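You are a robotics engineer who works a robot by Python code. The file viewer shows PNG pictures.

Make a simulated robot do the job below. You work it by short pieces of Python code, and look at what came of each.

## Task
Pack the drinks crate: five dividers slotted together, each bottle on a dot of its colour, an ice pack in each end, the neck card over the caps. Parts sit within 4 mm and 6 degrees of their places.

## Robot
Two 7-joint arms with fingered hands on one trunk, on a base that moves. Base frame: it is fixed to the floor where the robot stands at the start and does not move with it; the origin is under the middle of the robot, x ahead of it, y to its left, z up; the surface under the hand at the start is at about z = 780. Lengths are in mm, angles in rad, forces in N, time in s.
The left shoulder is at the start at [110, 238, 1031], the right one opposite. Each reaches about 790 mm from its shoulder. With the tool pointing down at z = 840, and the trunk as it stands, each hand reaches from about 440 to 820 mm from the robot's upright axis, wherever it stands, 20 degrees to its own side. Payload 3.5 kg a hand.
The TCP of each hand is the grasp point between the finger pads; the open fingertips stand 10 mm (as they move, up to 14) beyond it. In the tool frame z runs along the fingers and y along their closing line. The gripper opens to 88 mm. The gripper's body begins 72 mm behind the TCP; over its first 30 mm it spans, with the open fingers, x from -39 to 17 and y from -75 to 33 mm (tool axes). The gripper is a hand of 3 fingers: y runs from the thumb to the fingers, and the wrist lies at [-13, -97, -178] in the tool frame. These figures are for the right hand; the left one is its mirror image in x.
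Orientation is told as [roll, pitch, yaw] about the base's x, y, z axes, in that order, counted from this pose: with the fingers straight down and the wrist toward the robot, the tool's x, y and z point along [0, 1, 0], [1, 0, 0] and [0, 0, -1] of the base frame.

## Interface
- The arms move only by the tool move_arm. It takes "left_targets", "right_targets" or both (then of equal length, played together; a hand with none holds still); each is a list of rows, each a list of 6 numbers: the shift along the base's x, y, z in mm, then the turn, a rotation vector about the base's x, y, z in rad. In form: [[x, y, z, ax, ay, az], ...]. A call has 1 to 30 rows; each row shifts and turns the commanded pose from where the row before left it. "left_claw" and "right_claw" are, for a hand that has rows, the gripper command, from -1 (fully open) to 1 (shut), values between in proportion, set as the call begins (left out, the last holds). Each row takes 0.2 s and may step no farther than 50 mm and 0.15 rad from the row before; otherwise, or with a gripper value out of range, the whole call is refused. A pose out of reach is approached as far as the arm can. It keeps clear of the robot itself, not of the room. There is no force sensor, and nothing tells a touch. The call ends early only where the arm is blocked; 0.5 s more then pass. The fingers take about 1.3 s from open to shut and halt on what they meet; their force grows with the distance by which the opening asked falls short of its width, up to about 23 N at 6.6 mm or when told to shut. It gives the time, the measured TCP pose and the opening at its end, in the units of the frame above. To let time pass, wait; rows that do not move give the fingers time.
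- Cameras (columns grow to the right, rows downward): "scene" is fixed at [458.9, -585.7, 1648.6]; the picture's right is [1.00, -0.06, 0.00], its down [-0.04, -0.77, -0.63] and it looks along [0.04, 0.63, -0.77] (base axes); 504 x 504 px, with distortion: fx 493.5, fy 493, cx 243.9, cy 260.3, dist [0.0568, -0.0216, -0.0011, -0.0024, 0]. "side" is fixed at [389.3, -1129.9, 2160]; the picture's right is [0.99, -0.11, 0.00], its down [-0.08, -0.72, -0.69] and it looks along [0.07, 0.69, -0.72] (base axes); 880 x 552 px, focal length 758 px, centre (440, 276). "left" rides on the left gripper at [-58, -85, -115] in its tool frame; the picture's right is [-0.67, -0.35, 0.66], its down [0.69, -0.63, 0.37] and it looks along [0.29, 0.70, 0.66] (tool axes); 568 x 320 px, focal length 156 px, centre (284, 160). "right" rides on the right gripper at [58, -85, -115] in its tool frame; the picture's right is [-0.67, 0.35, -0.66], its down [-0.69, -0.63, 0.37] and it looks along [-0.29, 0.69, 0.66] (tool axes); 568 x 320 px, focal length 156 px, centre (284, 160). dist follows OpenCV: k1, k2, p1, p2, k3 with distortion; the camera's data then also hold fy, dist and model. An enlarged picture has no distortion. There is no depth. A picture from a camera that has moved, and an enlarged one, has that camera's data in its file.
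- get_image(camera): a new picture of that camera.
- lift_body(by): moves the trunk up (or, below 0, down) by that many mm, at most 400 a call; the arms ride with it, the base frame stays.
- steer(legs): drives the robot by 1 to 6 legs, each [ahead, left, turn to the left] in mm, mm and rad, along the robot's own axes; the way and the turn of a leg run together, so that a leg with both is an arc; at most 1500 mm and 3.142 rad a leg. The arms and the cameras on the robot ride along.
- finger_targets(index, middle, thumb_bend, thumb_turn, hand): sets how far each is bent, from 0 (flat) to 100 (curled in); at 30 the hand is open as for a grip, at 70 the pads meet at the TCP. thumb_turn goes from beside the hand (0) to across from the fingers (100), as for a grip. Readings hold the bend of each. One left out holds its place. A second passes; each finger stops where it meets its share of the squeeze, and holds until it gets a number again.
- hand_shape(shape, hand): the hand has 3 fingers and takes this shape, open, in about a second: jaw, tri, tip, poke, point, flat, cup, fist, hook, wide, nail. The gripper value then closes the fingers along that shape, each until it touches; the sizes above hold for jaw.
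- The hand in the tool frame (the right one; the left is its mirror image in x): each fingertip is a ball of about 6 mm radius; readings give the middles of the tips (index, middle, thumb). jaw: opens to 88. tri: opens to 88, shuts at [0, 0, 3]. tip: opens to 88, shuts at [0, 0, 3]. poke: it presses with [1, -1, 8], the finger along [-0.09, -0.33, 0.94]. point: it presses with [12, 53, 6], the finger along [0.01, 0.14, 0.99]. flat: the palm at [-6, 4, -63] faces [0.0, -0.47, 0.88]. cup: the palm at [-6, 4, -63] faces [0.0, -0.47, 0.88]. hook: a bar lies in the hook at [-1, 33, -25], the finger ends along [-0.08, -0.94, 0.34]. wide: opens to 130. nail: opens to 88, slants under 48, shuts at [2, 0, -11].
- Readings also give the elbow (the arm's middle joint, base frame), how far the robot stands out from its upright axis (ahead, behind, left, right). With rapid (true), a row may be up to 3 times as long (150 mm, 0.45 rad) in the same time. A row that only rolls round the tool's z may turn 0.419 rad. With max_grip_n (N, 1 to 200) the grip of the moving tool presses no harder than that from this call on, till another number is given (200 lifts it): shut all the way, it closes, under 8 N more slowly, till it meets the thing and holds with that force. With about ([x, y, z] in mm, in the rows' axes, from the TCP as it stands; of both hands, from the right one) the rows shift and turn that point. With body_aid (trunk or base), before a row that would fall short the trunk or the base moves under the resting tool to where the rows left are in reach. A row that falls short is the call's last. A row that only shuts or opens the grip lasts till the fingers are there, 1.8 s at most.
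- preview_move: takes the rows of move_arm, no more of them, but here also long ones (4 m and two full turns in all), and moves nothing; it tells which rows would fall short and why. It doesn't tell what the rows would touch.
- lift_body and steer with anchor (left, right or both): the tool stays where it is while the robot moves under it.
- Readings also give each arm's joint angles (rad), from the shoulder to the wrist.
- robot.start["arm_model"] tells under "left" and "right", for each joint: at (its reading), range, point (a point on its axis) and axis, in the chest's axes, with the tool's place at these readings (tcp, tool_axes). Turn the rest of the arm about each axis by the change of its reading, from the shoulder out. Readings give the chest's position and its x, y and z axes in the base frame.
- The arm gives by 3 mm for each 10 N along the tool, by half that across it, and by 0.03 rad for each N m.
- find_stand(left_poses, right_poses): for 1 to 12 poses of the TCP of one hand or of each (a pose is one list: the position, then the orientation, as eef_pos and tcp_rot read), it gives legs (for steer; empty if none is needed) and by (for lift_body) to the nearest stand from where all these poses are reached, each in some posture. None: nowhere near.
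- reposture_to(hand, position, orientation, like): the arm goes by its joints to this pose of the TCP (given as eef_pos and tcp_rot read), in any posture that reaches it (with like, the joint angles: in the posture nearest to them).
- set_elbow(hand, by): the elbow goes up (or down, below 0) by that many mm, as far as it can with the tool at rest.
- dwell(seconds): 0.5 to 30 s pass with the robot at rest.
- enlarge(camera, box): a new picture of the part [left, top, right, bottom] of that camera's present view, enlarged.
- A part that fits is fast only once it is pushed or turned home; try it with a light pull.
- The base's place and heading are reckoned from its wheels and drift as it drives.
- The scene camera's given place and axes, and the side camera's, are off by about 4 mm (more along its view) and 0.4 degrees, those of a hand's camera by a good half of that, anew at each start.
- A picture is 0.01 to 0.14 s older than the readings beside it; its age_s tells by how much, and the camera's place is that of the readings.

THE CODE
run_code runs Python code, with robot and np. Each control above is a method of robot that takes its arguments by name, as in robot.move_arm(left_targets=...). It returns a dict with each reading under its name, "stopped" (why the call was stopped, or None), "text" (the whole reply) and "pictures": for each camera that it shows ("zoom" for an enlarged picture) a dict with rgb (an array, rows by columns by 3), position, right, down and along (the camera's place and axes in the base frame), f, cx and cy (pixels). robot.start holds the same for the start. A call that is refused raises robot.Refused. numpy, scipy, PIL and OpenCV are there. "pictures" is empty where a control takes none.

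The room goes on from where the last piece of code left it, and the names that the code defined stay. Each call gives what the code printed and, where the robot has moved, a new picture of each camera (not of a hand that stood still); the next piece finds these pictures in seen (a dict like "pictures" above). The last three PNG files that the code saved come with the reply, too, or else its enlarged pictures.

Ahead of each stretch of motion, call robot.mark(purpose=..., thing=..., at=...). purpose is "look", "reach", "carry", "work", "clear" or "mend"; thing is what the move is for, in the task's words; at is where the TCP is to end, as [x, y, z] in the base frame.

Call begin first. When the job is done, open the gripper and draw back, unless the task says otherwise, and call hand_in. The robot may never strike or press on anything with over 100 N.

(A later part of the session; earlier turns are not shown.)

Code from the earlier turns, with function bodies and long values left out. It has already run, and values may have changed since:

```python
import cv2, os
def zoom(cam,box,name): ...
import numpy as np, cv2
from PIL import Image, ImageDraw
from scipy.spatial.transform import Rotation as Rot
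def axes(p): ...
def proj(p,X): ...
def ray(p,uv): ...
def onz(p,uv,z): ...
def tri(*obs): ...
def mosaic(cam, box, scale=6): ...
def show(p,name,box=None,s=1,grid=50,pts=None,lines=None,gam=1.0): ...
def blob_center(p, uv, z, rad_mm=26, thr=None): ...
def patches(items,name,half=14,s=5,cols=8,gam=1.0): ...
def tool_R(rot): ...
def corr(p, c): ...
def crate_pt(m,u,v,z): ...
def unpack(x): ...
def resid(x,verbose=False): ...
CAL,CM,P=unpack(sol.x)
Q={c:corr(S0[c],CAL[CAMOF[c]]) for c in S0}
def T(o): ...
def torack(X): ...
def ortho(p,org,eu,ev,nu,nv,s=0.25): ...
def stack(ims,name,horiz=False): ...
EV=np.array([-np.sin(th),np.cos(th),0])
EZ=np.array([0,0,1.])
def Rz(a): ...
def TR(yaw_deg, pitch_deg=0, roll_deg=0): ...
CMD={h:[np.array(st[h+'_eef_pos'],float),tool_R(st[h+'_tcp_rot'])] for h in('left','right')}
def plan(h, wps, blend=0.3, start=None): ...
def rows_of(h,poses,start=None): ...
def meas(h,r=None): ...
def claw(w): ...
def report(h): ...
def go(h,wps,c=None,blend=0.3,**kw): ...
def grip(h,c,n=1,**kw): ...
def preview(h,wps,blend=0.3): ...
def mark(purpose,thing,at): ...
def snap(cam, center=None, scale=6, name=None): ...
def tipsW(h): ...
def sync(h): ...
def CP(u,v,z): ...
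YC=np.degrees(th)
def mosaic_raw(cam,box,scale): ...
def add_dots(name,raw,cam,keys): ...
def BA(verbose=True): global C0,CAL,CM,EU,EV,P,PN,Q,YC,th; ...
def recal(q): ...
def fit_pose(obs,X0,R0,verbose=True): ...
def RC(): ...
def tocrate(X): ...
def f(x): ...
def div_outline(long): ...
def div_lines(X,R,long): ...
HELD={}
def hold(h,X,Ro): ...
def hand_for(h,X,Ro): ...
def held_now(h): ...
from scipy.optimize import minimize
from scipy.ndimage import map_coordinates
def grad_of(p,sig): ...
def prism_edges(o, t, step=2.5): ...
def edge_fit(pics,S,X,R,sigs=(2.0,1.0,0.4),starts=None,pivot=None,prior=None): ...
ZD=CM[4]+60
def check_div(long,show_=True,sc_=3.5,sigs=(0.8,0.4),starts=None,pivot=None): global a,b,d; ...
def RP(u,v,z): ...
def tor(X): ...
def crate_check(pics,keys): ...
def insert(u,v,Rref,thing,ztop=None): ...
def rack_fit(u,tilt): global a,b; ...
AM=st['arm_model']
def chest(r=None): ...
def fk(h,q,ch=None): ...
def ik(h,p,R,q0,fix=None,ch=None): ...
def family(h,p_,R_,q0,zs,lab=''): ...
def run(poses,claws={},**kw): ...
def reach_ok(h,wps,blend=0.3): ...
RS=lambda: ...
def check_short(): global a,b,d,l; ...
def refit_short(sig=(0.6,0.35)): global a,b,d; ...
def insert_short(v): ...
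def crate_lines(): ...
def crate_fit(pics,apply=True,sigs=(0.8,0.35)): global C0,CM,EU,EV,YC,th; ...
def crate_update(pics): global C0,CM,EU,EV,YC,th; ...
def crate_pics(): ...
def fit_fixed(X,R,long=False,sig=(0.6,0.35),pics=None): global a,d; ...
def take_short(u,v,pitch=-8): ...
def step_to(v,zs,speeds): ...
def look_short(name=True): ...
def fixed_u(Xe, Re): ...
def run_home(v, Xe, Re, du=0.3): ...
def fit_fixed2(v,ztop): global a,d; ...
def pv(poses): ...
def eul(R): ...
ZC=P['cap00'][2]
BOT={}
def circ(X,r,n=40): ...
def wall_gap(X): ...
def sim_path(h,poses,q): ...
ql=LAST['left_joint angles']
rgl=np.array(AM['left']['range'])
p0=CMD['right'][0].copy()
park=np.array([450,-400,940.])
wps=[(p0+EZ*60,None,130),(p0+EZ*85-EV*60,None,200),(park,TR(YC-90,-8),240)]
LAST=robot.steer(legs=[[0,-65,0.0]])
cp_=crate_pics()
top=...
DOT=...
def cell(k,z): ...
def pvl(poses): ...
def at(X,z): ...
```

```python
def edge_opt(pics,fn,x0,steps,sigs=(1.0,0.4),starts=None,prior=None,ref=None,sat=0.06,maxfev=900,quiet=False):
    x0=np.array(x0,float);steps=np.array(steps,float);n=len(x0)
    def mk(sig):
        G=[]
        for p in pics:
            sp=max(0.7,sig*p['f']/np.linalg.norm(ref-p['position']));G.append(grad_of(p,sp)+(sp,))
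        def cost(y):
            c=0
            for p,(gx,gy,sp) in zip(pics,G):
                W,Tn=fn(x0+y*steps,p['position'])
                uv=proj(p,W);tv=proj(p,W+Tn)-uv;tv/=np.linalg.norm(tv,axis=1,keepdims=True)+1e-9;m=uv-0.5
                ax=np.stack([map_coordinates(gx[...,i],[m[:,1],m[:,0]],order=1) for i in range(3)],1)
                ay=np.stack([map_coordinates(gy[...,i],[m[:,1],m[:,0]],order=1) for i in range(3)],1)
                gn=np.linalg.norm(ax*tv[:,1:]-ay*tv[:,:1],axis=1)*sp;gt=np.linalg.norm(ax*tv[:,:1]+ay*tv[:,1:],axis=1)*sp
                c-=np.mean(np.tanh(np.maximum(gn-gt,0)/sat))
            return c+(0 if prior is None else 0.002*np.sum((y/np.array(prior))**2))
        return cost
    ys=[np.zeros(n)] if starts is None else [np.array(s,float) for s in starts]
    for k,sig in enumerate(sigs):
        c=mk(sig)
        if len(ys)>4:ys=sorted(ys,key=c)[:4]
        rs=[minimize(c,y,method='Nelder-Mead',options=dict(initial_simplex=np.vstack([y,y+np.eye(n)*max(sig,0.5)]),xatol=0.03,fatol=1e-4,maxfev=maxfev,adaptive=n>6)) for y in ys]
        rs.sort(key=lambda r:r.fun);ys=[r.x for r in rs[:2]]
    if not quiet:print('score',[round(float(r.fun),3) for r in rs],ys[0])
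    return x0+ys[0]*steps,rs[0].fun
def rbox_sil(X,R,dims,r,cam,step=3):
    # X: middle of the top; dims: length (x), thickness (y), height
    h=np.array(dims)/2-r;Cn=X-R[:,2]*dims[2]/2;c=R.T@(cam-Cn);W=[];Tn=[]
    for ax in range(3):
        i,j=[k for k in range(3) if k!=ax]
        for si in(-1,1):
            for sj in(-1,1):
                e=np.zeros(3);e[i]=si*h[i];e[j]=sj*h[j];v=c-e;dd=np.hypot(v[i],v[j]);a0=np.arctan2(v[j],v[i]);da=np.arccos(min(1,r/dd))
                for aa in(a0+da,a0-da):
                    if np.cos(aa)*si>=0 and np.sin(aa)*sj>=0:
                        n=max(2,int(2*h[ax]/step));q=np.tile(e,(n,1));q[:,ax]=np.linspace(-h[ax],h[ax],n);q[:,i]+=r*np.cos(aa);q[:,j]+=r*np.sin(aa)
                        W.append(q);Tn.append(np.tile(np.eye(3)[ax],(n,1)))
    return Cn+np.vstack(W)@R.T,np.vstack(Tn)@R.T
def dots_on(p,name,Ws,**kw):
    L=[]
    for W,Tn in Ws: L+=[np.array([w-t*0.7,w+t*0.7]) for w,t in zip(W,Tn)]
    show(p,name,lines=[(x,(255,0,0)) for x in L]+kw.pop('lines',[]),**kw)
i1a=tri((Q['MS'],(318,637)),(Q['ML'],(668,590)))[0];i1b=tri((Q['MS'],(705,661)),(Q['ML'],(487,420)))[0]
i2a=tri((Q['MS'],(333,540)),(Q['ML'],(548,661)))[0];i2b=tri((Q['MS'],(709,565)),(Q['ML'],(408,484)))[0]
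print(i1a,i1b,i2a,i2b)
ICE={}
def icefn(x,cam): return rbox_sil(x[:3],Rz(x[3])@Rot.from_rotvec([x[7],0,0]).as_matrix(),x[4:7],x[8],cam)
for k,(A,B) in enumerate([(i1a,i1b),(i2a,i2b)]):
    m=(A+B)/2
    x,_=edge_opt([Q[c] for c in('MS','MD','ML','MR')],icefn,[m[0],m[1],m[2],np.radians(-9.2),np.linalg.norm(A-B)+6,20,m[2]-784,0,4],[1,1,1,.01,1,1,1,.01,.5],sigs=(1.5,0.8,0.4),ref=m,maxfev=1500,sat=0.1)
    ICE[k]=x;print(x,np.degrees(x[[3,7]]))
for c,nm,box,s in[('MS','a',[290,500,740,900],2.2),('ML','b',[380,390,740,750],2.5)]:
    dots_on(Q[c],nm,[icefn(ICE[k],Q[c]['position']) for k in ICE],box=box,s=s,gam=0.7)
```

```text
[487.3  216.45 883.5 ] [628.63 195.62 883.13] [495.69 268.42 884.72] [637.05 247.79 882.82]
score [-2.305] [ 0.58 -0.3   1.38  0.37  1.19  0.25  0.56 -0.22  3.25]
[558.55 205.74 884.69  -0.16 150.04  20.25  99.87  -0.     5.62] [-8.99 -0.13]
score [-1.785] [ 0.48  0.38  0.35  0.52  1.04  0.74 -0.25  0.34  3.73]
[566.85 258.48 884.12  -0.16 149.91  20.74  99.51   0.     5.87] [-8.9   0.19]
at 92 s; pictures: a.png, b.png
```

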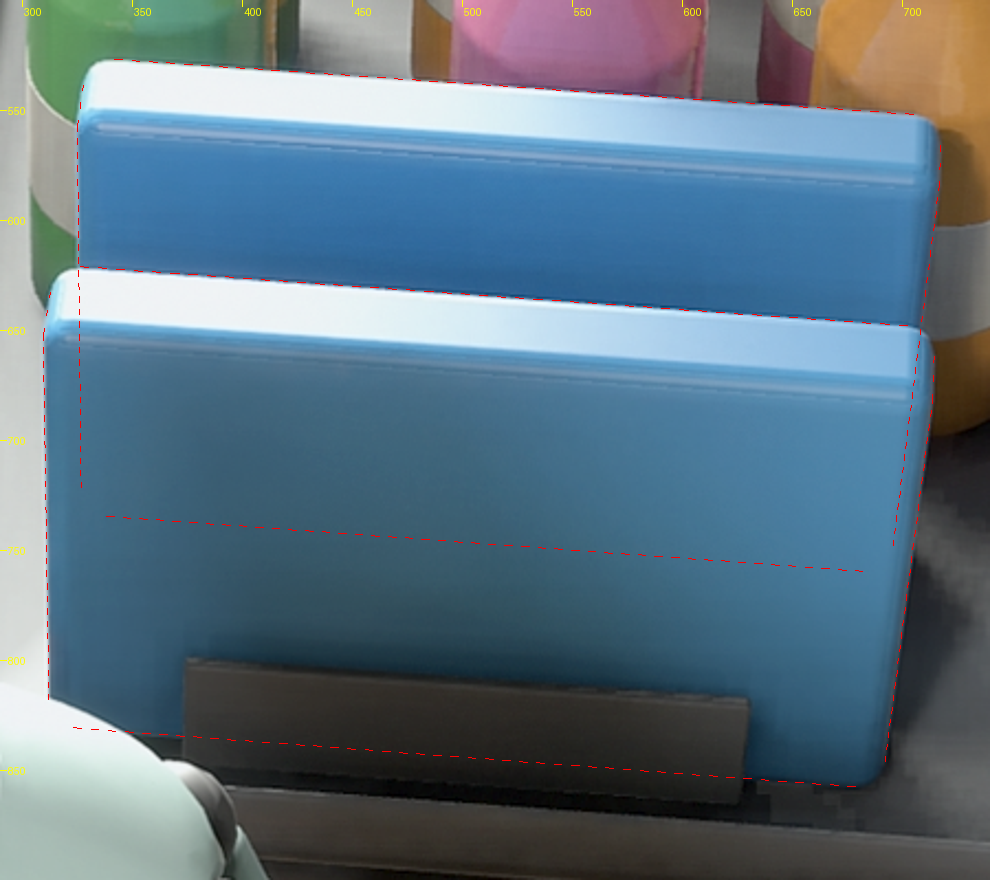

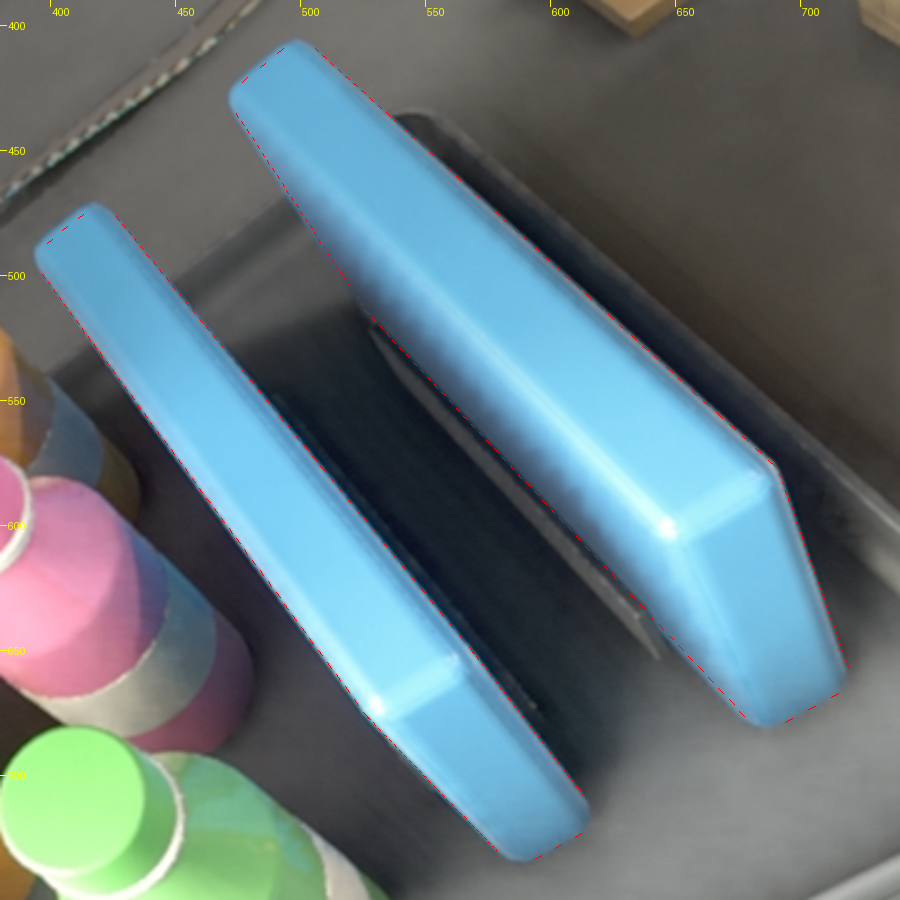

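```python
BP=dict(rb=23.,rc=14.5,l1=-72.,l2=-98.,zb=-123.,zs=-44.,rr=5.)
def bottle_sil(X,R,cam,B=None,cap=True):
    B=B or BP;c=R.T@(cam-X);d=np.hypot(c[0],c[1]);a0=np.arctan2(c[1],c[0]);W=[];Tn=[]
    def gen(r,z0,z1,step=2.5):
        da=np.arccos(min(1,r/d));zs=np.arange(z0,z1,-step)
        for aa in(a0+da,a0-da):
            W.append(np.stack([0*zs+r*np.cos(aa),0*zs+r*np.sin(aa),zs],1));Tn.append(np.tile([0,0,1.],(len(zs),1)))
    def arc(r,z,half,n):
        aa=a0+np.linspace(-half,half,n);W.append(np.stack([r*np.cos(aa),r*np.sin(aa),0*aa+z],1));Tn.append(np.stack([-np.sin(aa),np.cos(aa),0*aa],1))
    gen(B['rb'],B['zs']-2,B['zb']+B['rr'])
    hb=np.arccos(min(1,B['rb']/d))*0.92
    arc(B['rb'],B['l1'],hb,18);arc(B['rb'],B['l2'],hb,18)
    # outline of the rounded foot
    aa=a0+np.linspace(-hb,hb,22);rr=B['rr'];cc=np.stack([(B['rb']-rr)*np.cos(aa),(B['rb']-rr)*np.sin(aa),0*aa+B['zb']+rr],1)
    v=c-cc;vr=v[:,0]*np.cos(aa)+v[:,1]*np.sin(aa);ph=np.minimum(np.arctan2(v[:,2],vr)-np.arccos(rr/np.hypot(vr,v[:,2])),0)
    W.append(cc+rr*np.stack([np.cos(ph)*np.cos(aa),np.cos(ph)*np.sin(aa),np.sin(ph)],1));Tn.append(np.stack([-np.sin(aa),np.cos(aa),0*aa],1))
    if cap:
        gen(B['rc'],-2,-15,2)
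        aa=a0+np.pi+np.linspace(-1.5,1.5,16);r=B['rc']-0.2
        W.append(np.stack([r*np.cos(aa),r*np.sin(aa),0*aa-0.4],1));Tn.append(np.stack([-np.sin(aa),np.cos(aa),0*aa],1))
        arc(B['rc'],-16,1.3,12)
    return X+np.vstack(W)@R.T,np.vstack(Tn)@R.T
X=at(BOT[(2,0)]['X'],0);vd=X-Q['MS']['position'];vd[2]=0;vd/=np.linalg.norm(vd)
for nm,uv in dict(l1=(738,603),l2=(728,655),bot=(710,698)).items():
    r_=ray(Q['MS'],uv);t=((X-vd*23-Q['MS']['position'])@vd)/(r_@vd);print(nm,(Q['MS']['position']+r_*t)[2]-ZC)
def bf(x,cam):
    B=dict(BP,rb=x[0],rc=x[1],l1=x[2],l2=x[3],zb=x[4],rr=x[5])
    o=[bottle_sil(at([x[6+2*i],x[7+2*i],0],ZC),np.eye(3),cam,B) for i in range(3)]
    return np.vstack([a_[0] for a_ in o]),np.vstack([a_[1] for a_ in o])
x0=[23,14.5,-68,-94,-123,5]+[v for k in((0,0),(2,0),(0,1)) for v in BOT[k]['X'][:2]]
x,_=edge_opt([Q[c] for c in('MS','MD','ML')],bf,x0,[.5,.5,2,2,1,1]+[.5]*6,sigs=(1.2,0.5),ref=BOT[(0,0)]['X'],maxfev=2000,sat=0.1,
   starts=[[0,0,a_,b_]+[0]*8 for a_ in(-2,0,2) for b_ in(-2,0,2)])
print(x,x-x0)
BP.update(rb=x[0],rc=x[1],l1=x[2],l2=x[3],zb=x[4],rr=x[5])
dots_on(Q['MS'],'a',[bf(x,Q['MS']['position'])],box=[280,250,820,750],s=2.2,gam=0.7);dots_on(Q['ML'],'b',[bf(x,Q['ML']['position'])],box=[200,460,620,900],s=2.5,gam=0.8)
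```

```text
l1 -66.92113913877472
l2 -95.49269923435486
bot -120.57745890824174
score [-1.28, -1.28] [ 0.14  0.49  2.19 -0.83 -1.32  0.82  1.06 -0.63  0.55 -1.46  0.83 -0.03]
[  23.07   14.75  -63.62  -95.66 -124.32    5.82  508.74  326.61  649.58  296.04  518.61  390.67] [ 0.07  0.25  4.38 -1.66 -1.32  0.82  0.53 -0.32  0.28 -0.73  0.42 -0.02]
at 92 s; pictures: a.png, b.png
```

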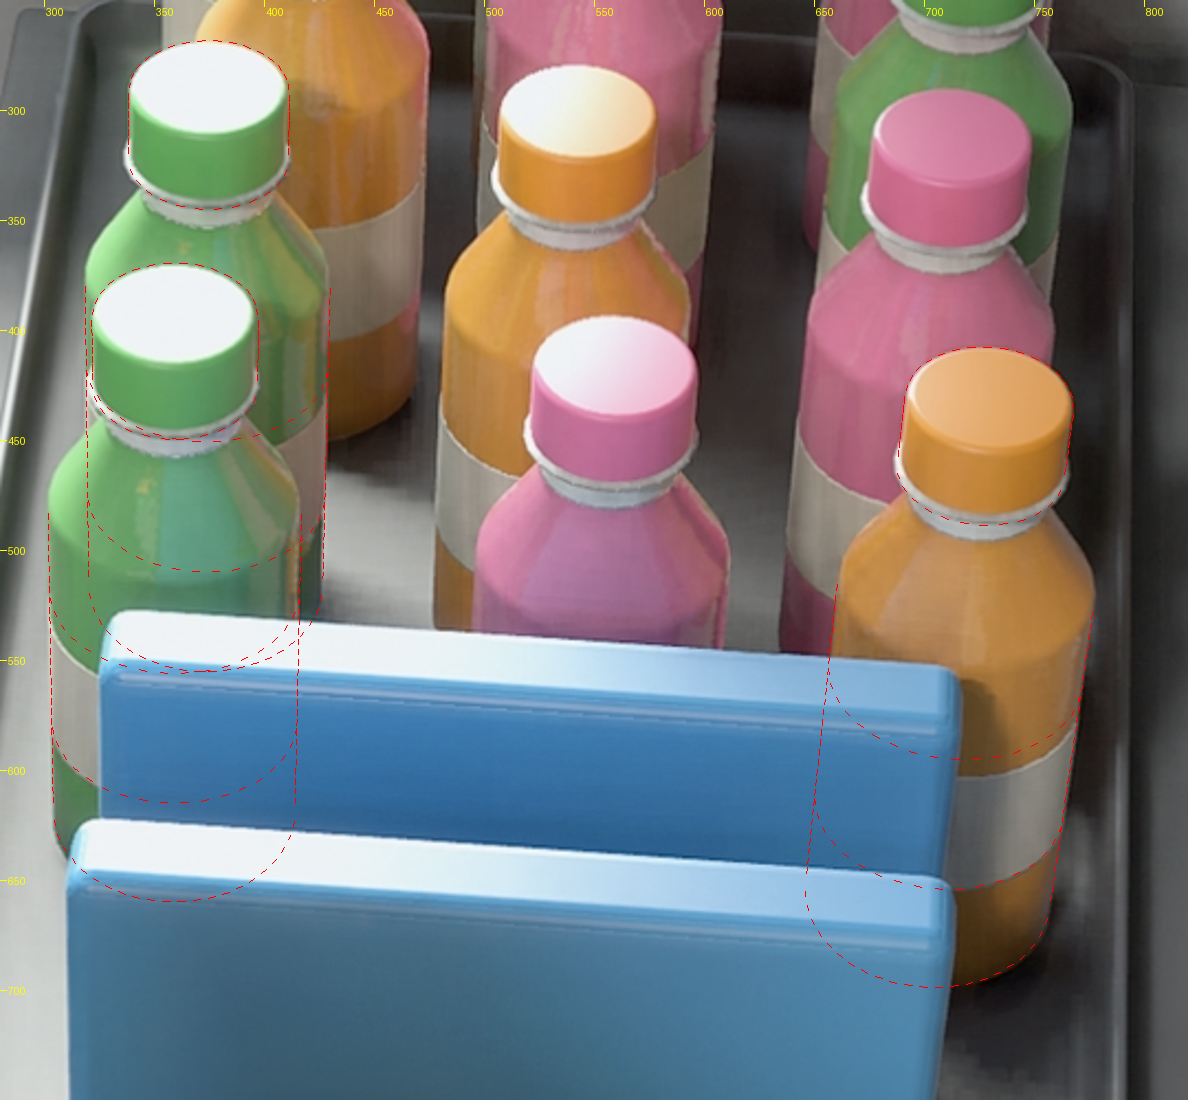

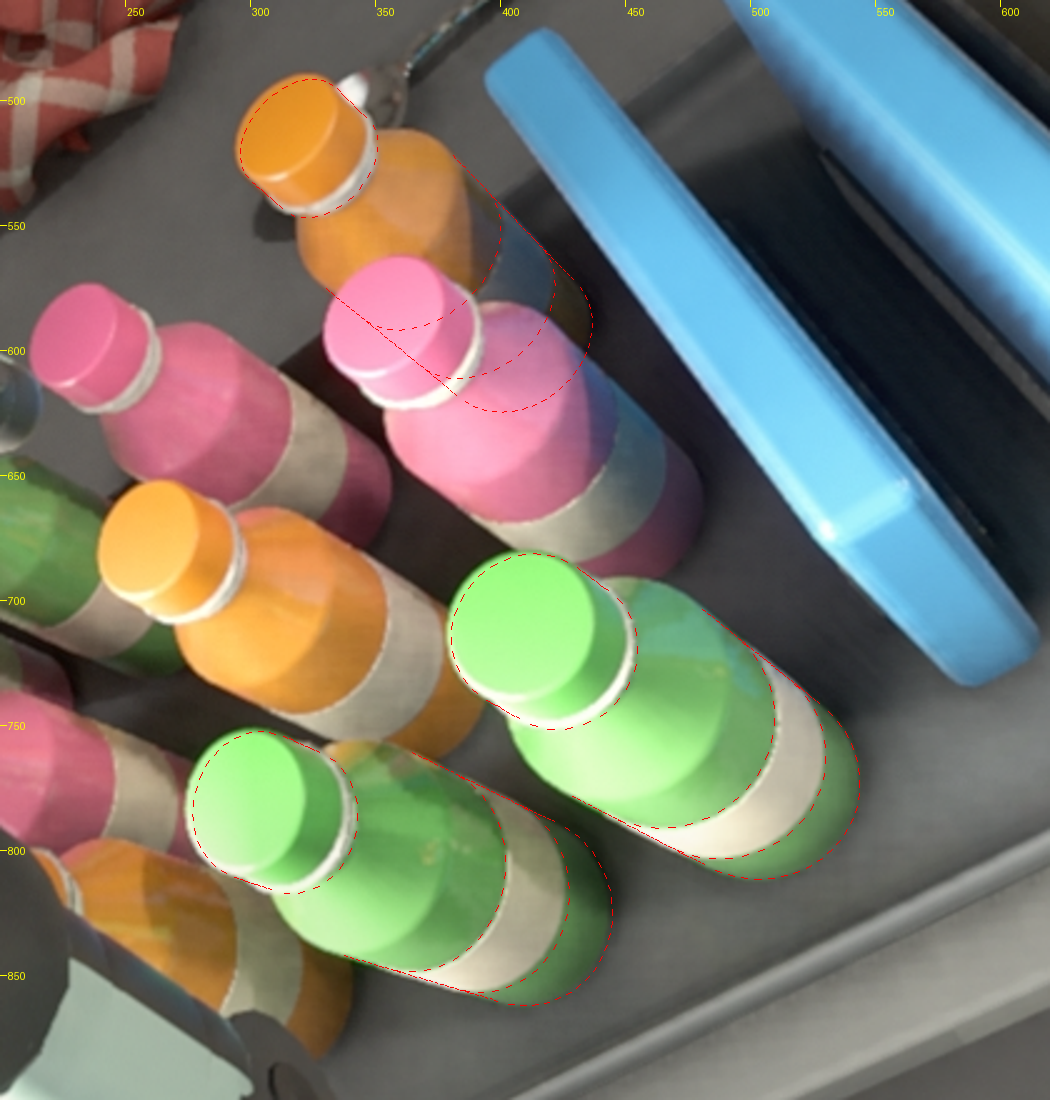

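```python
BP.update(zb=-123.6,rc=14.6)
def clearance(k,yaw,others):
    R=TR(yaw);X=BOT[k]['X'];pts=[(x,y) for x in(-11.6,2,15.5) for y in(21,32,44)]+[(x,y) for x in(-8,8) for y in(-21,-35)]+[(0,-38)]
    W=[X+R@np.array([x-1.2,y,0]) for x,y in pts]
    c=min([np.linalg.norm((w-BOT[o]['X'])[:2])-15.7 for w in W for o in others if o!=k]+[99])
    return c,wall_gap(X+R@np.array([13,-97,0])),min(wall_gap(X+R@np.array([x,y,0])) for x,y in[(16.5,54),(24,20),(39,-75)])
ORDER=[((0,0),-53),((1,0),-53),((2,0),-53),((2,1),-53),((1,1),-53),((0,1),-53),((2,2),-30),((1,2),-15),((0,2),-25),((2,3),5),((1,3),14),((0,3),10)]
left_=[k for k,_ in ORDER]
for k,y in ORDER:
    print(k,y,np.round(clearance(k,y,left_)));left_.remove(k)
def grasp_pose(k,yaw):
    R=TR(yaw);return at(BOT[k]['X'],ZC-6.5)-R@np.array([1.2,0.3,0]),R
g,Rg=grasp_pose((0,0),-53)
wps=[(g+EZ*75+[-10,0,0],Rg,150),(g+EZ*28,None,120)]
assert reach_ok('left',wps+[(g,None,50)])
mark('reach','green bottle',g)
r=go('left',wps,claw(42));print(r['left_fingertips'],r['left_joint angles'])
a=snap('scene',g+EZ*10,5);b=snap('left',g-EZ*20,1.5)
def bsil(p,ks): return [bottle_sil(BOT[k]['X'],np.eye(3),p['position']) for k in ks]
dots_on(a,'a',bsil(a,[(0,0),(1,0)]),s=2,pts=tipsW('left'),gam=0.8)
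dots_on(b,'b',bsil(b,[(0,0),(1,0),(2,0),(0,1),(1,1)])+[icefn(ICE[k],b['position']) for k in ICE],s=2,pts=tipsW('left'),lines=crate_lines(),gam=0.8)
```

```text
(0, 0) -53 [ 24. 180. 176.]
(1, 0) -53 [ 14. 185. 181.]
(2, 0) -53 [ 29. 187. 183.]
(2, 1) -53 [ 25. 114. 111.]
(1, 1) -53 [ 25. 115. 111.]
(0, 1) -53 [ 38. 115. 112.]
(2, 2) -30 [19. 78. 61.]
(1, 2) -15 [ 9. 79. 55.]
(0, 2) -25 [40. 82. 63.]
(2, 3) 5 [23. 72. 31.]
(1, 3) 14 [14. 73. 10.]
(0, 3) 10 [99. 72. 19.]
left t 95.4 stopped None pos [504.1 329.  930.1] err [-2.97  2.55  0.88] rot err deg [-0.46  0.23  0.23] open 41.0 elbow [178.8, 504.0, 1107.6]
[[-5.0, 27.5, 3.3], [8.8, 27.2, 3.4], [0.5, -28.5, 1.5]] [0.993, 1.836, -0.614, 1.861, 2.529, -1.185, -0.295]
at 95 s; pictures: scene, right, left, side, a.png, b.png
```

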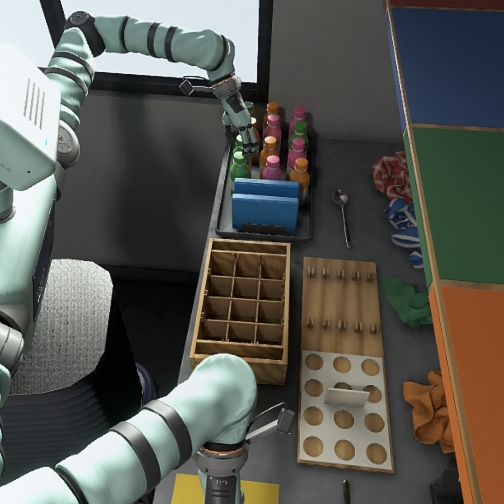

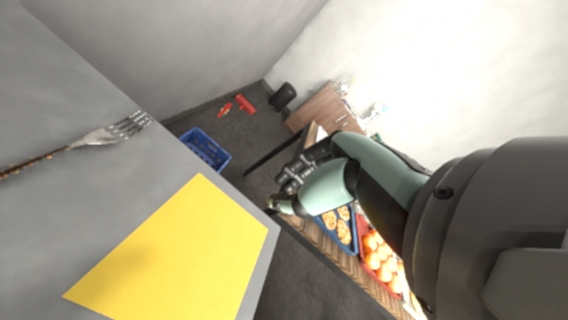

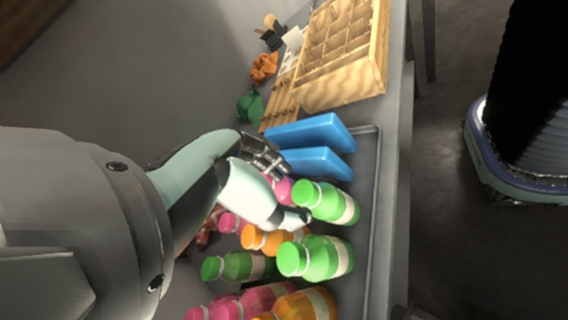

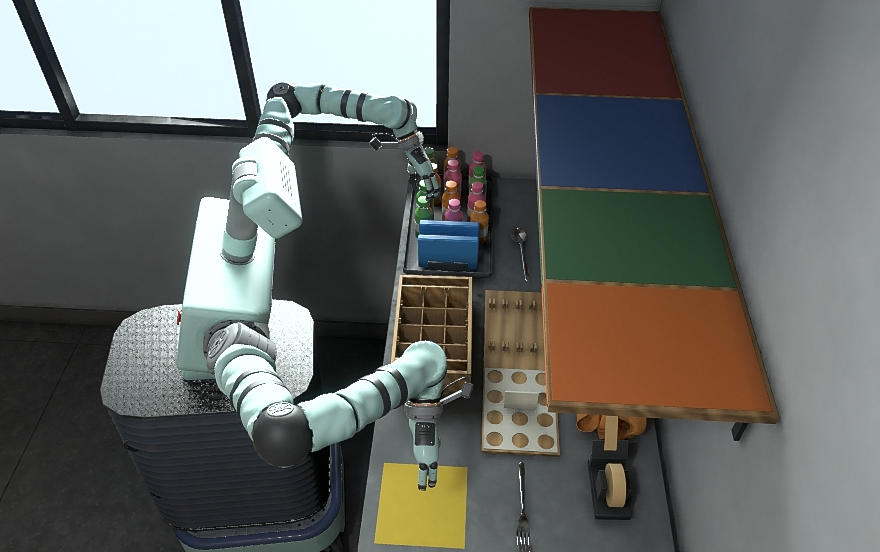

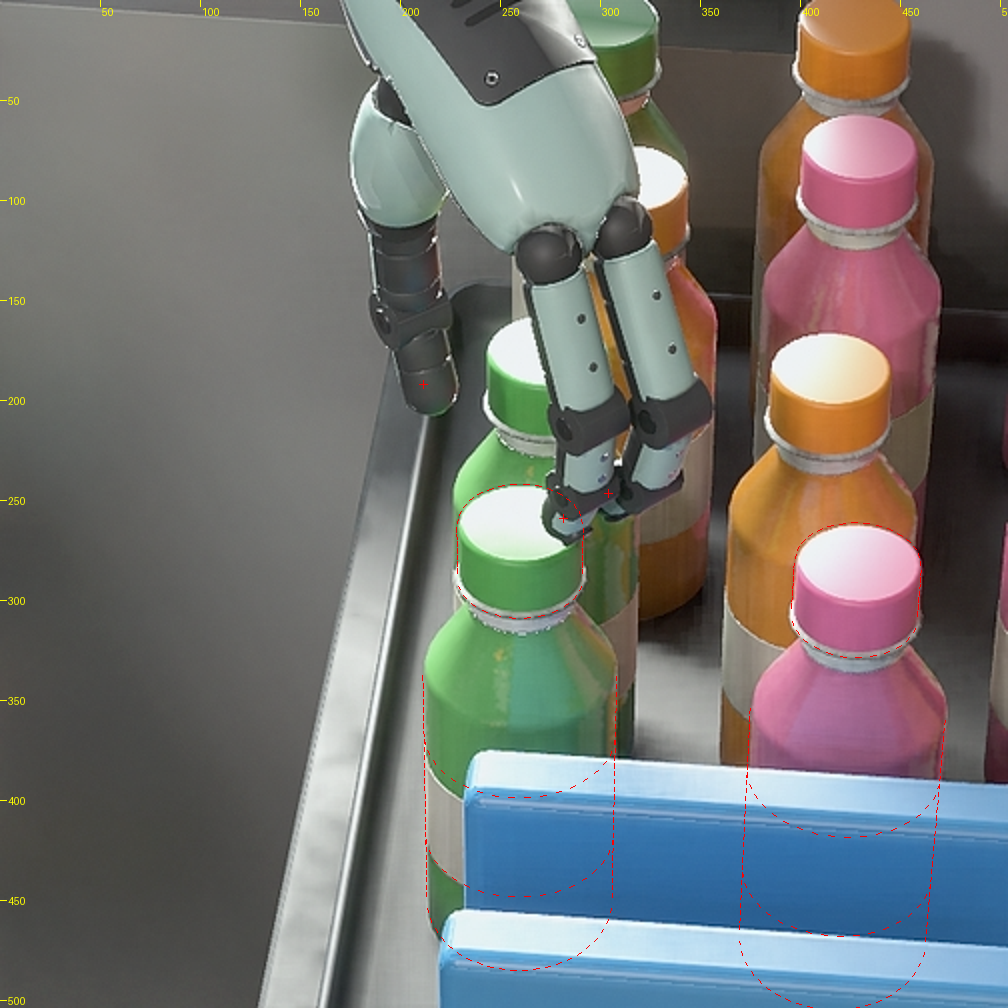

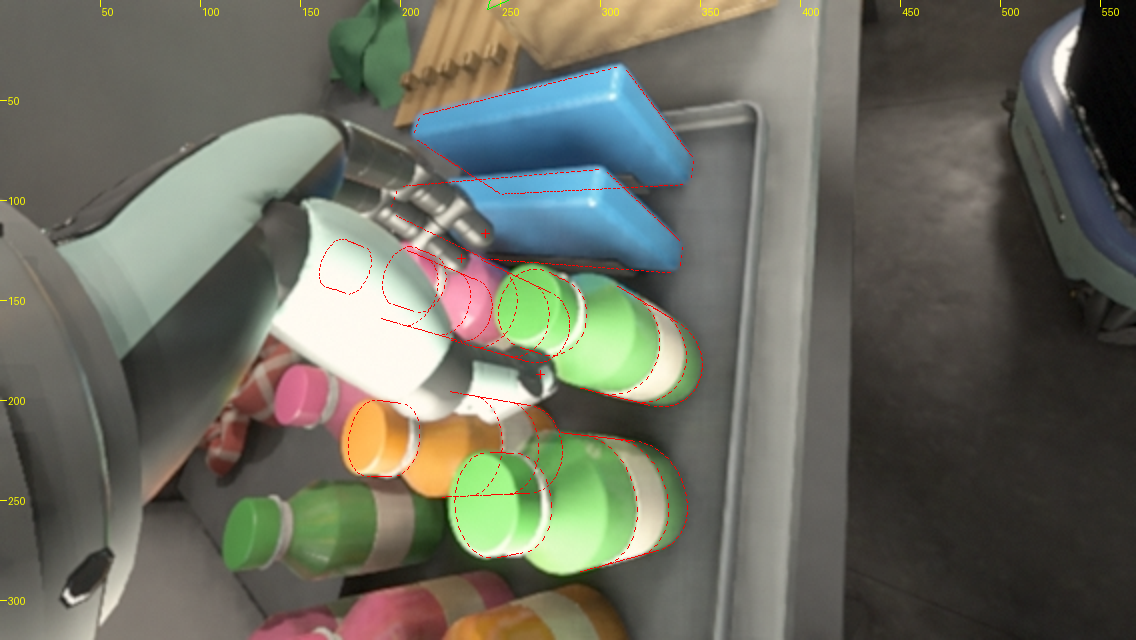

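```python
YP=-53.0
def bottle_hand(Xtop,axis_up=EZ,yaw=YP):
    # hand pose that puts the held bottle upright with its top at Xtop, at about this yaw
    t,ax=HELD['left'];R=TR(yaw);up=R@ax;rv_=np.cross(up,axis_up);s=np.linalg.norm(rv_)
    if s>1e-9:R=Rot.from_rotvec(rv_/s*np.arcsin(s)).as_matrix()@R
    return Xtop-R@t,R
def bottle_now():
    p,R=meas('left');t,ax=HELD['left'];return p+R@t,R@ax
def up_R(up):
    rv_=np.cross(EZ,up);s=np.linalg.norm(rv_);return Rot.from_rotvec(rv_/max(s,1e-9)*np.arcsin(s)).as_matrix()
def hold_bottle(X,up):
    p,R=meas('left');HELD['left']=(R.T@(X-p),R.T@up)
def fit_bottle(cams=('scene','left','side'),wide=True):
    X,up=bottle_now();R0=up_R(up);mid=X-up*65
    pics=[snap(c,mid,dict(scene=5,left=2.2,side=6)[c]) for c in cams]
    def pose(x): 
        R=Rot.from_rotvec([x[3],x[4],0]).as_matrix()@R0;return X+x[:3],R
    def fn(x,cam):
        Xx,R=pose(x);return bottle_sil(Xx,R,cam,dict(BP,l1=x[5],l2=x[6]))
    starts=[[0,0,0,a_,b_,l_,0] for a_ in(-4,-2,0,2,4) for b_ in(-4,-2,0,2,4) for l_ in(0,-2)] if wide else None
    x,sc_=edge_opt(pics,fn,[0,0,0,0,0,-64.5,-95.6],[1,1,1,.009,.009,1.2,.6],sigs=(1.2,0.45),starts=starts,ref=mid,sat=0.08,prior=[2,2,1.5,5,5,2,1.5])
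    Xx,R=pose(x)
    for p_,nm in zip(pics[:2],'ab'):
        dots_on(p_,'t'+nm,[fn(x,p_['position'])],s=1.5 if nm=='a' else 1.6,lines=crate_lines(),gam=0.8,grid=0)
    stack([Image.open('ta.png'),Image.open('tb.png')],'a',True);os.remove('ta.png');os.remove('tb.png')
    print('bottle top',tocrate(Xx),'foot',tocrate(Xx+R[:,2]*BP['zb']),'tilt',np.degrees(np.arccos(R[2,2])).round(2))
    return Xx,R[:,2],sc_
ZT=CM[4]-BP['zb']
def pick_bottle(k,yaw):
    g,Rg=grasp_pose(k,yaw);sync('left')
    go('left',[(g+EZ*16,Rg,55),(g,None,60)],blend=0.2)
    r=grip('left',1.0);print(r['left_fingertips'])
    hold_bottle(BOT[k]['X'],EZ)
def carry_bottle(k,c,zclear,name):
    g=CMD['left'][0].copy()
    ph,Rh=bottle_hand(cell(c,CM[7]+9-BP['zb']))
    zt=g[2]+zclear-784
    over=at(ph,max(zt,ph[2]+10))
    if zclear<905:over=at(ph+(at(g,0)-at(ph,0))/np.linalg.norm(at(g,0)-at(ph,0))*40,over[2])
    wps=[(g+EZ*15,None,90),(at(g,zt),None,190),(over,Rh,230),(ph,None,120)]
    assert reach_ok('left',wps+[(ph-EZ*84,None,150)])
    mark('carry',name,ph-EZ*84)
    r=go('left',wps);print(r['left_fingertips'],r['left_joint angles'])
pick_bottle((0,0),-53)
carry_bottle((0,0),(1,0),902,'green bottle')
Xb,ub,sc_=fit_bottle()
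```

```text
left t 96.6 stopped None pos [508.5 326.6 901.1] err [ 1.43  0.15 -0.12] rot err deg [ 0.07 -0.09  0.23] open 41.0 elbow [184.2, 504.2, 1095.7]
left t 97.9 stopped None pos [508.7 326.5 901. ] err [ 1.63  0.05 -0.22] rot err deg [ 0.07 -0.09  0.23] open 20.8 elbow [184.2, 504.2, 1095.7]
[[-4.6, 17.2, 4.1], [9.3, 15.0, 3.7], [-0.1, -18.0, 1.2]]
left t 102.2 stopped None pos [ 489.5 -118.2  989.1] err [ 3.14  0.49 -0.23] rot err deg [ 0.32  0.24 -0.29] open 17.6 elbow [419.5, 247.3, 1099.7]
[[-2.5, 15.8, 3.5], [9.3, 15.0, 3.7], [2.9, -17.8, 2.0]] [1.963, 0.632, -1.065, 1.778, 1.834, -1.525, 1.145]
score [-1.617, -1.617] [ 0.71 -0.1  -0.98  0.64 -0.91 -2.41  0.9 ]
bottle top [  3.79 -78.6  994.85] foot [  4.08 -77.14 871.25] tilt 0.69
at 102 s; pictures: scene, left, side, a.png
```

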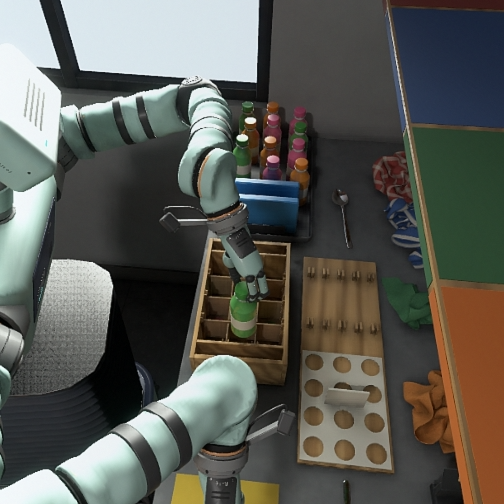

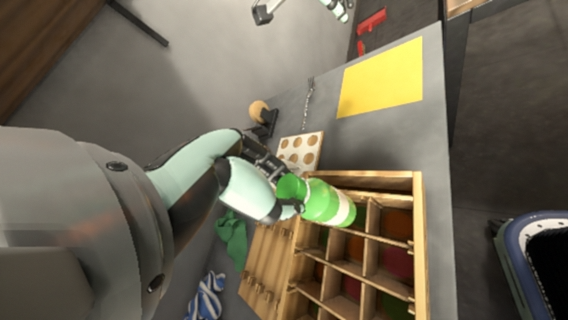

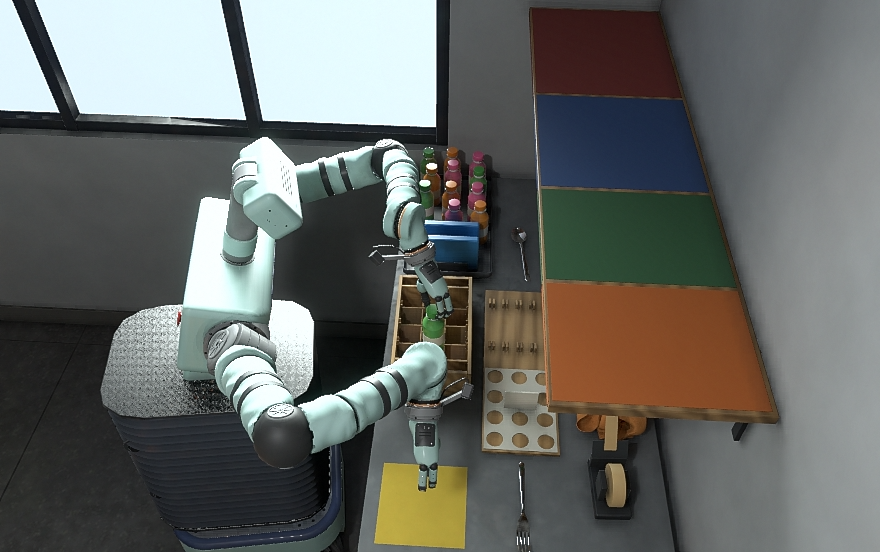

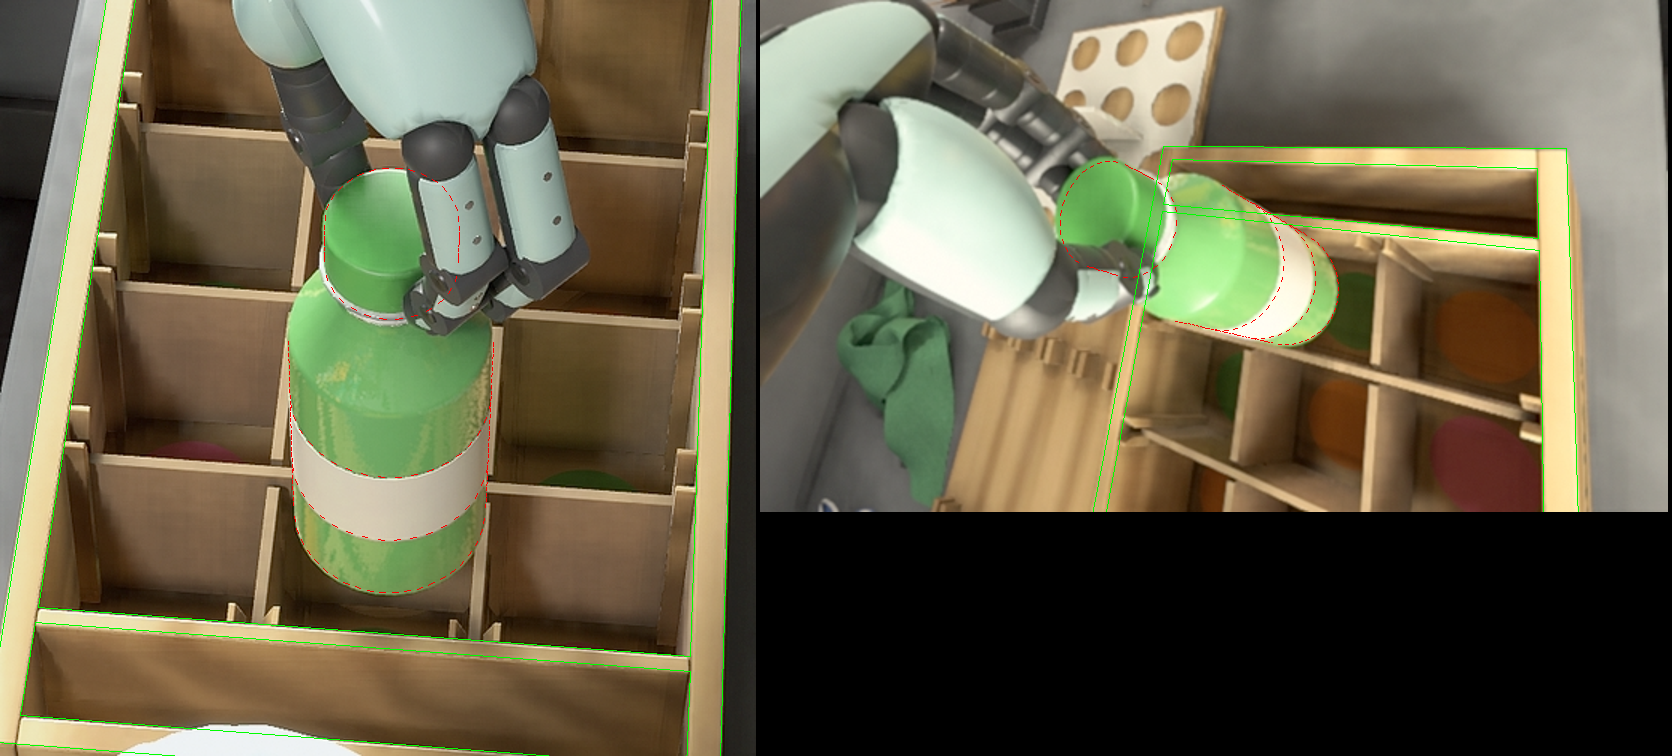

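```python
def set_bottle(c,Xb,ub,name):
    hold_bottle(Xb,ub);sync('left')
    z0=tocrate(Xb)[2]
    p1,R1_=bottle_hand(cell(c,min(z0-3,CM[7]+2-BP['zb'])));p2,_=bottle_hand(cell(c,ZT-0.8))
    mark('carry',name,p2)
    r=go('left',[(p1,R1_,22),(p1-EZ*22,None,55),(p2+EZ*8,None,85),(p2,None,35)],blend=0.25)
    print(r['left_fingertips'])
set_bottle((1,0),Xb,ub,'green bottle')
Xb,ub,sc_=fit_bottle(wide=False)
```

```text
left t 104.3 stopped None pos [ 485.2 -119.   905.7] err [-0.4  -0.38 -0.13] rot err deg [ 0.07 -0.31  0.23] open 17.6 elbow [423.4, 251.9, 1043.2]
[[-2.5, 15.8, 3.5], [10.2, 14.4, 3.2], [1.9, -17.5, 3.0]]
score [-0.82] [-1.22 -1.25  2.04  1.94 -7.34  1.71 -1.28]
bottle top [ -1.4  -81.35 913.48] foot [  6.99 -77.82 790.22] tilt 4.23
at 104 s; pictures: scene, left, side, a.png
```

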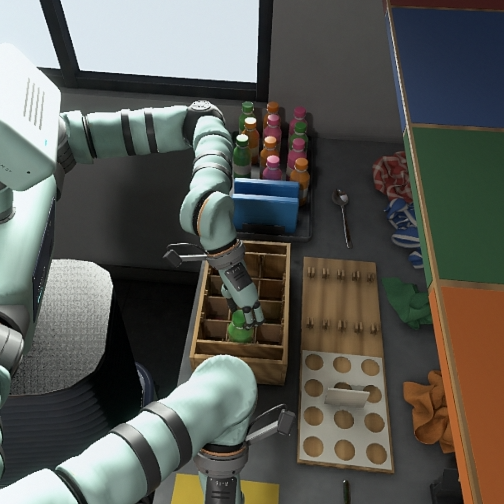

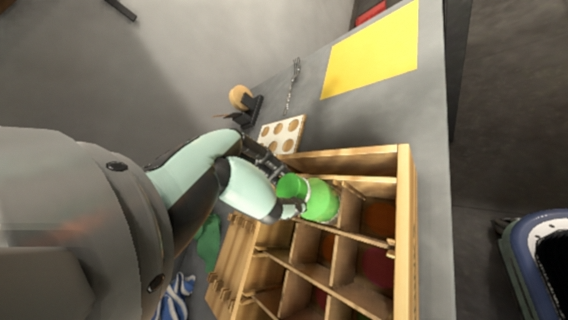

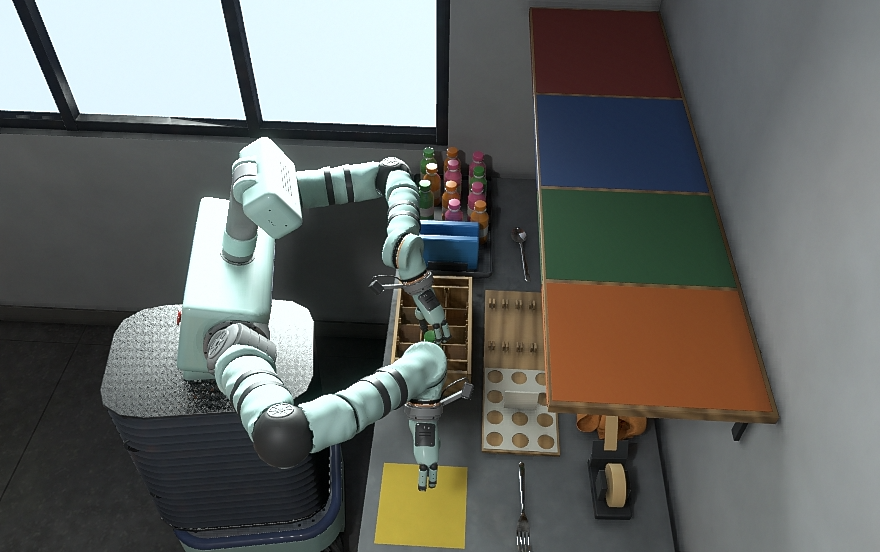

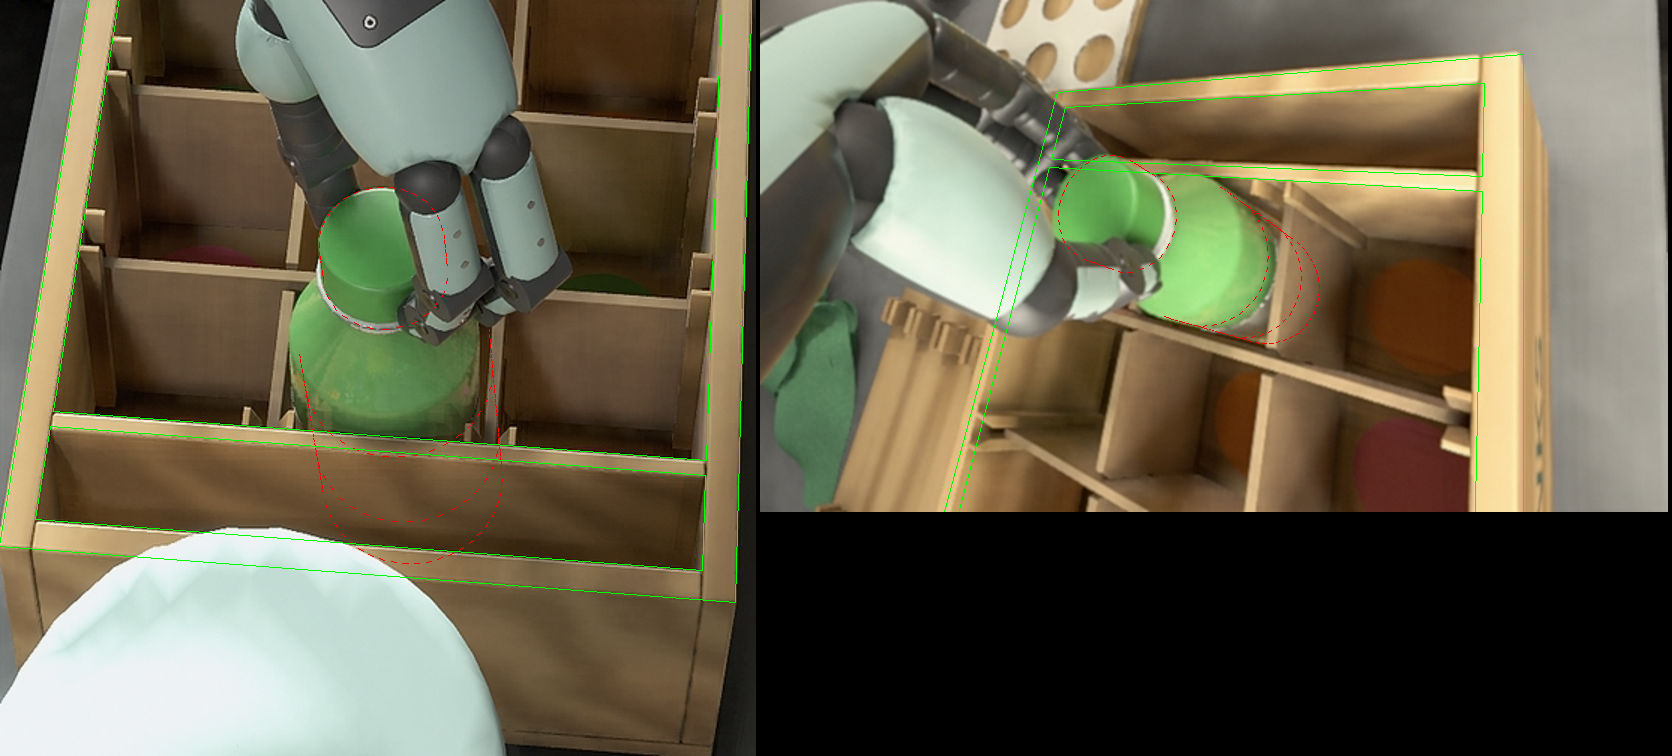

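```python
# the arm's small, repeatable aiming error, learnt from where it lands
DRIFT=np.zeros(3);OFFS=[(meas('left')[0],np.zeros(3)),(np.array([508.7,326.5,901]),np.array([-2.7,-0.1,0.4])),(np.array([489.5,-118,989]),np.array([0.4,0.4,0.1]))]
CMD['left']=list(meas('left'))
def sync(h):
    global DRIFT
    p,R=meas(h)
    if h=='left':
        DRIFT=DRIFT+(p-CMD[h][0]);OFFS.append((p,DRIFT.copy()))
    CMD[h]=[p,R]
def lead(p):
    w=np.array([1/(np.linalg.norm(q-p)+40)**3*(1+0.05*i) for i,(q,_) in enumerate(OFFS)])
    return -((w@np.array([o for _,o in OFFS]))/w.sum()-DRIFT)
NAME=dict(g='green bottle',p='pink bottle',o='orange bottle')
def release_and_pick(k,yaw,prev,force=14):
    p0=CMD['left'][0].copy()
    mark('clear',prev,p0+EZ*40)
    grip('left',claw(42));sync('left');p0=CMD['left'][0].copy()
    g,Rg=grasp_pose(k,yaw);ga=g+lead(g)
    wps=[(p0+EZ*48,None,140),(ga+EZ*55,Rg,240),(ga+EZ*20,None,130),(ga,None,70)]
    assert reach_ok('left',wps)
    mark('reach',NAME[BOT[k]['c']],g)
    r=go('left',wps);sync('left')
    e=meas('left')[0]-g;print('at the cap',e,r['left_joint angles'],'elbow gap',round(wall_gap(r['left_elbow'])))
    if np.linalg.norm(e[:2])>1.8: go('left',[(g,Rg,15)],blend=0.05);sync('left')
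    r=grip('left',1.0,max_grip_n=force);print(r['left_fingertips']);sync('left')
    hold_bottle(BOT[k]['X'],EZ)
def carry_bottle(k,c,zclear):
    name=NAME[BOT[k]['c']];assert DOT[c]==BOT[k]['c']
    g=CMD['left'][0].copy()
    ph,Rh=bottle_hand(cell(c,CM[7]+9-BP['zb']));ph=ph+lead(ph)
    zt=g[2]+zclear-784
    over=at(ph,max(zt,ph[2]+10))
    if zclear<905:over=at(ph+(at(g,0)-at(ph,0))/np.linalg.norm(at(g,0)-at(ph,0))*40,over[2])
    wps=[(g+EZ*15,None,90),(at(g,zt),None,190),(over,Rh,230),(ph,None,120)]
    assert reach_ok('left',wps+[(ph-EZ*84,None,150)])
    mark('carry',name,ph-EZ*84)
    r=go('left',wps);print(r['left_fingertips'],r['left_joint angles'])
release_and_pick((1,0),-53,'green bottle')
# the first bottle stands next to this cell: stay above its cap until over the cell
carry_bottle((1,0),(2,0),926)
Xb,ub,sc_=fit_bottle()
```

```text
left t 105.7 stopped None pos [ 484.9 -119.   905.8] err [-0.3  0.   0.1] rot err deg [0. 0. 0.] open 42.0 elbow [423.4, 251.9, 1043.2]
left t 109.8 stopped None pos [587.2 307.3 900.1] err [ 1.18 -1.33 -0.84] rot err deg [-0.1   0.14  0.06] open 42.5 elbow [261.8, 482.7, 1036.0]
at the cap [ 3.46 -1.24 -1.12] [1.159, 1.45, -0.649, 1.595, 2.285, -1.374, -0.15] elbow gap 142
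left t 110.5 stopped None pos [583.3 309.4 902.6] err [-0.44  0.86  1.38] rot err deg [-0.03  0.05  0.06] open 42.5 elbow [261.6, 483.6, 1038.1]
left t 112.2 stopped None pos [583.3 309.4 902.2] err [ 0.   0.  -0.4] rot err deg [-0.07  0.09 -0.  ] open 23.2 elbow [261.6, 483.6, 1038.1]
[[-4.7, 16.0, 3.4], [9.1, 15.6, 3.3], [0.1, -19.4, 1.9]]
left t 116.8 stopped None pos [ 535.2 -125.4  990.4] err [-1.79  0.7  -0.29] rot err deg [ 0.07 -0.09  0.06] open 21.6 elbow [421.4, 231.4, 1098.0]
[[-4.7, 16.0, 3.4], [10.0, 15.7, 2.5], [-0.3, -17.7, 2.1]] [1.955, 0.579, -1.065, 1.58, 1.834, -1.489, 0.977]
score [-1.903, -1.903] [-0.18 -0.08  0.92 -1.28  0.3  -1.91  1.01]
bottle top [ 51.28 -79.85 996.84] foot [ 51.32 -81.13 873.25] tilt 0.59
at 117 s; pictures: scene, left, side, a.png
```

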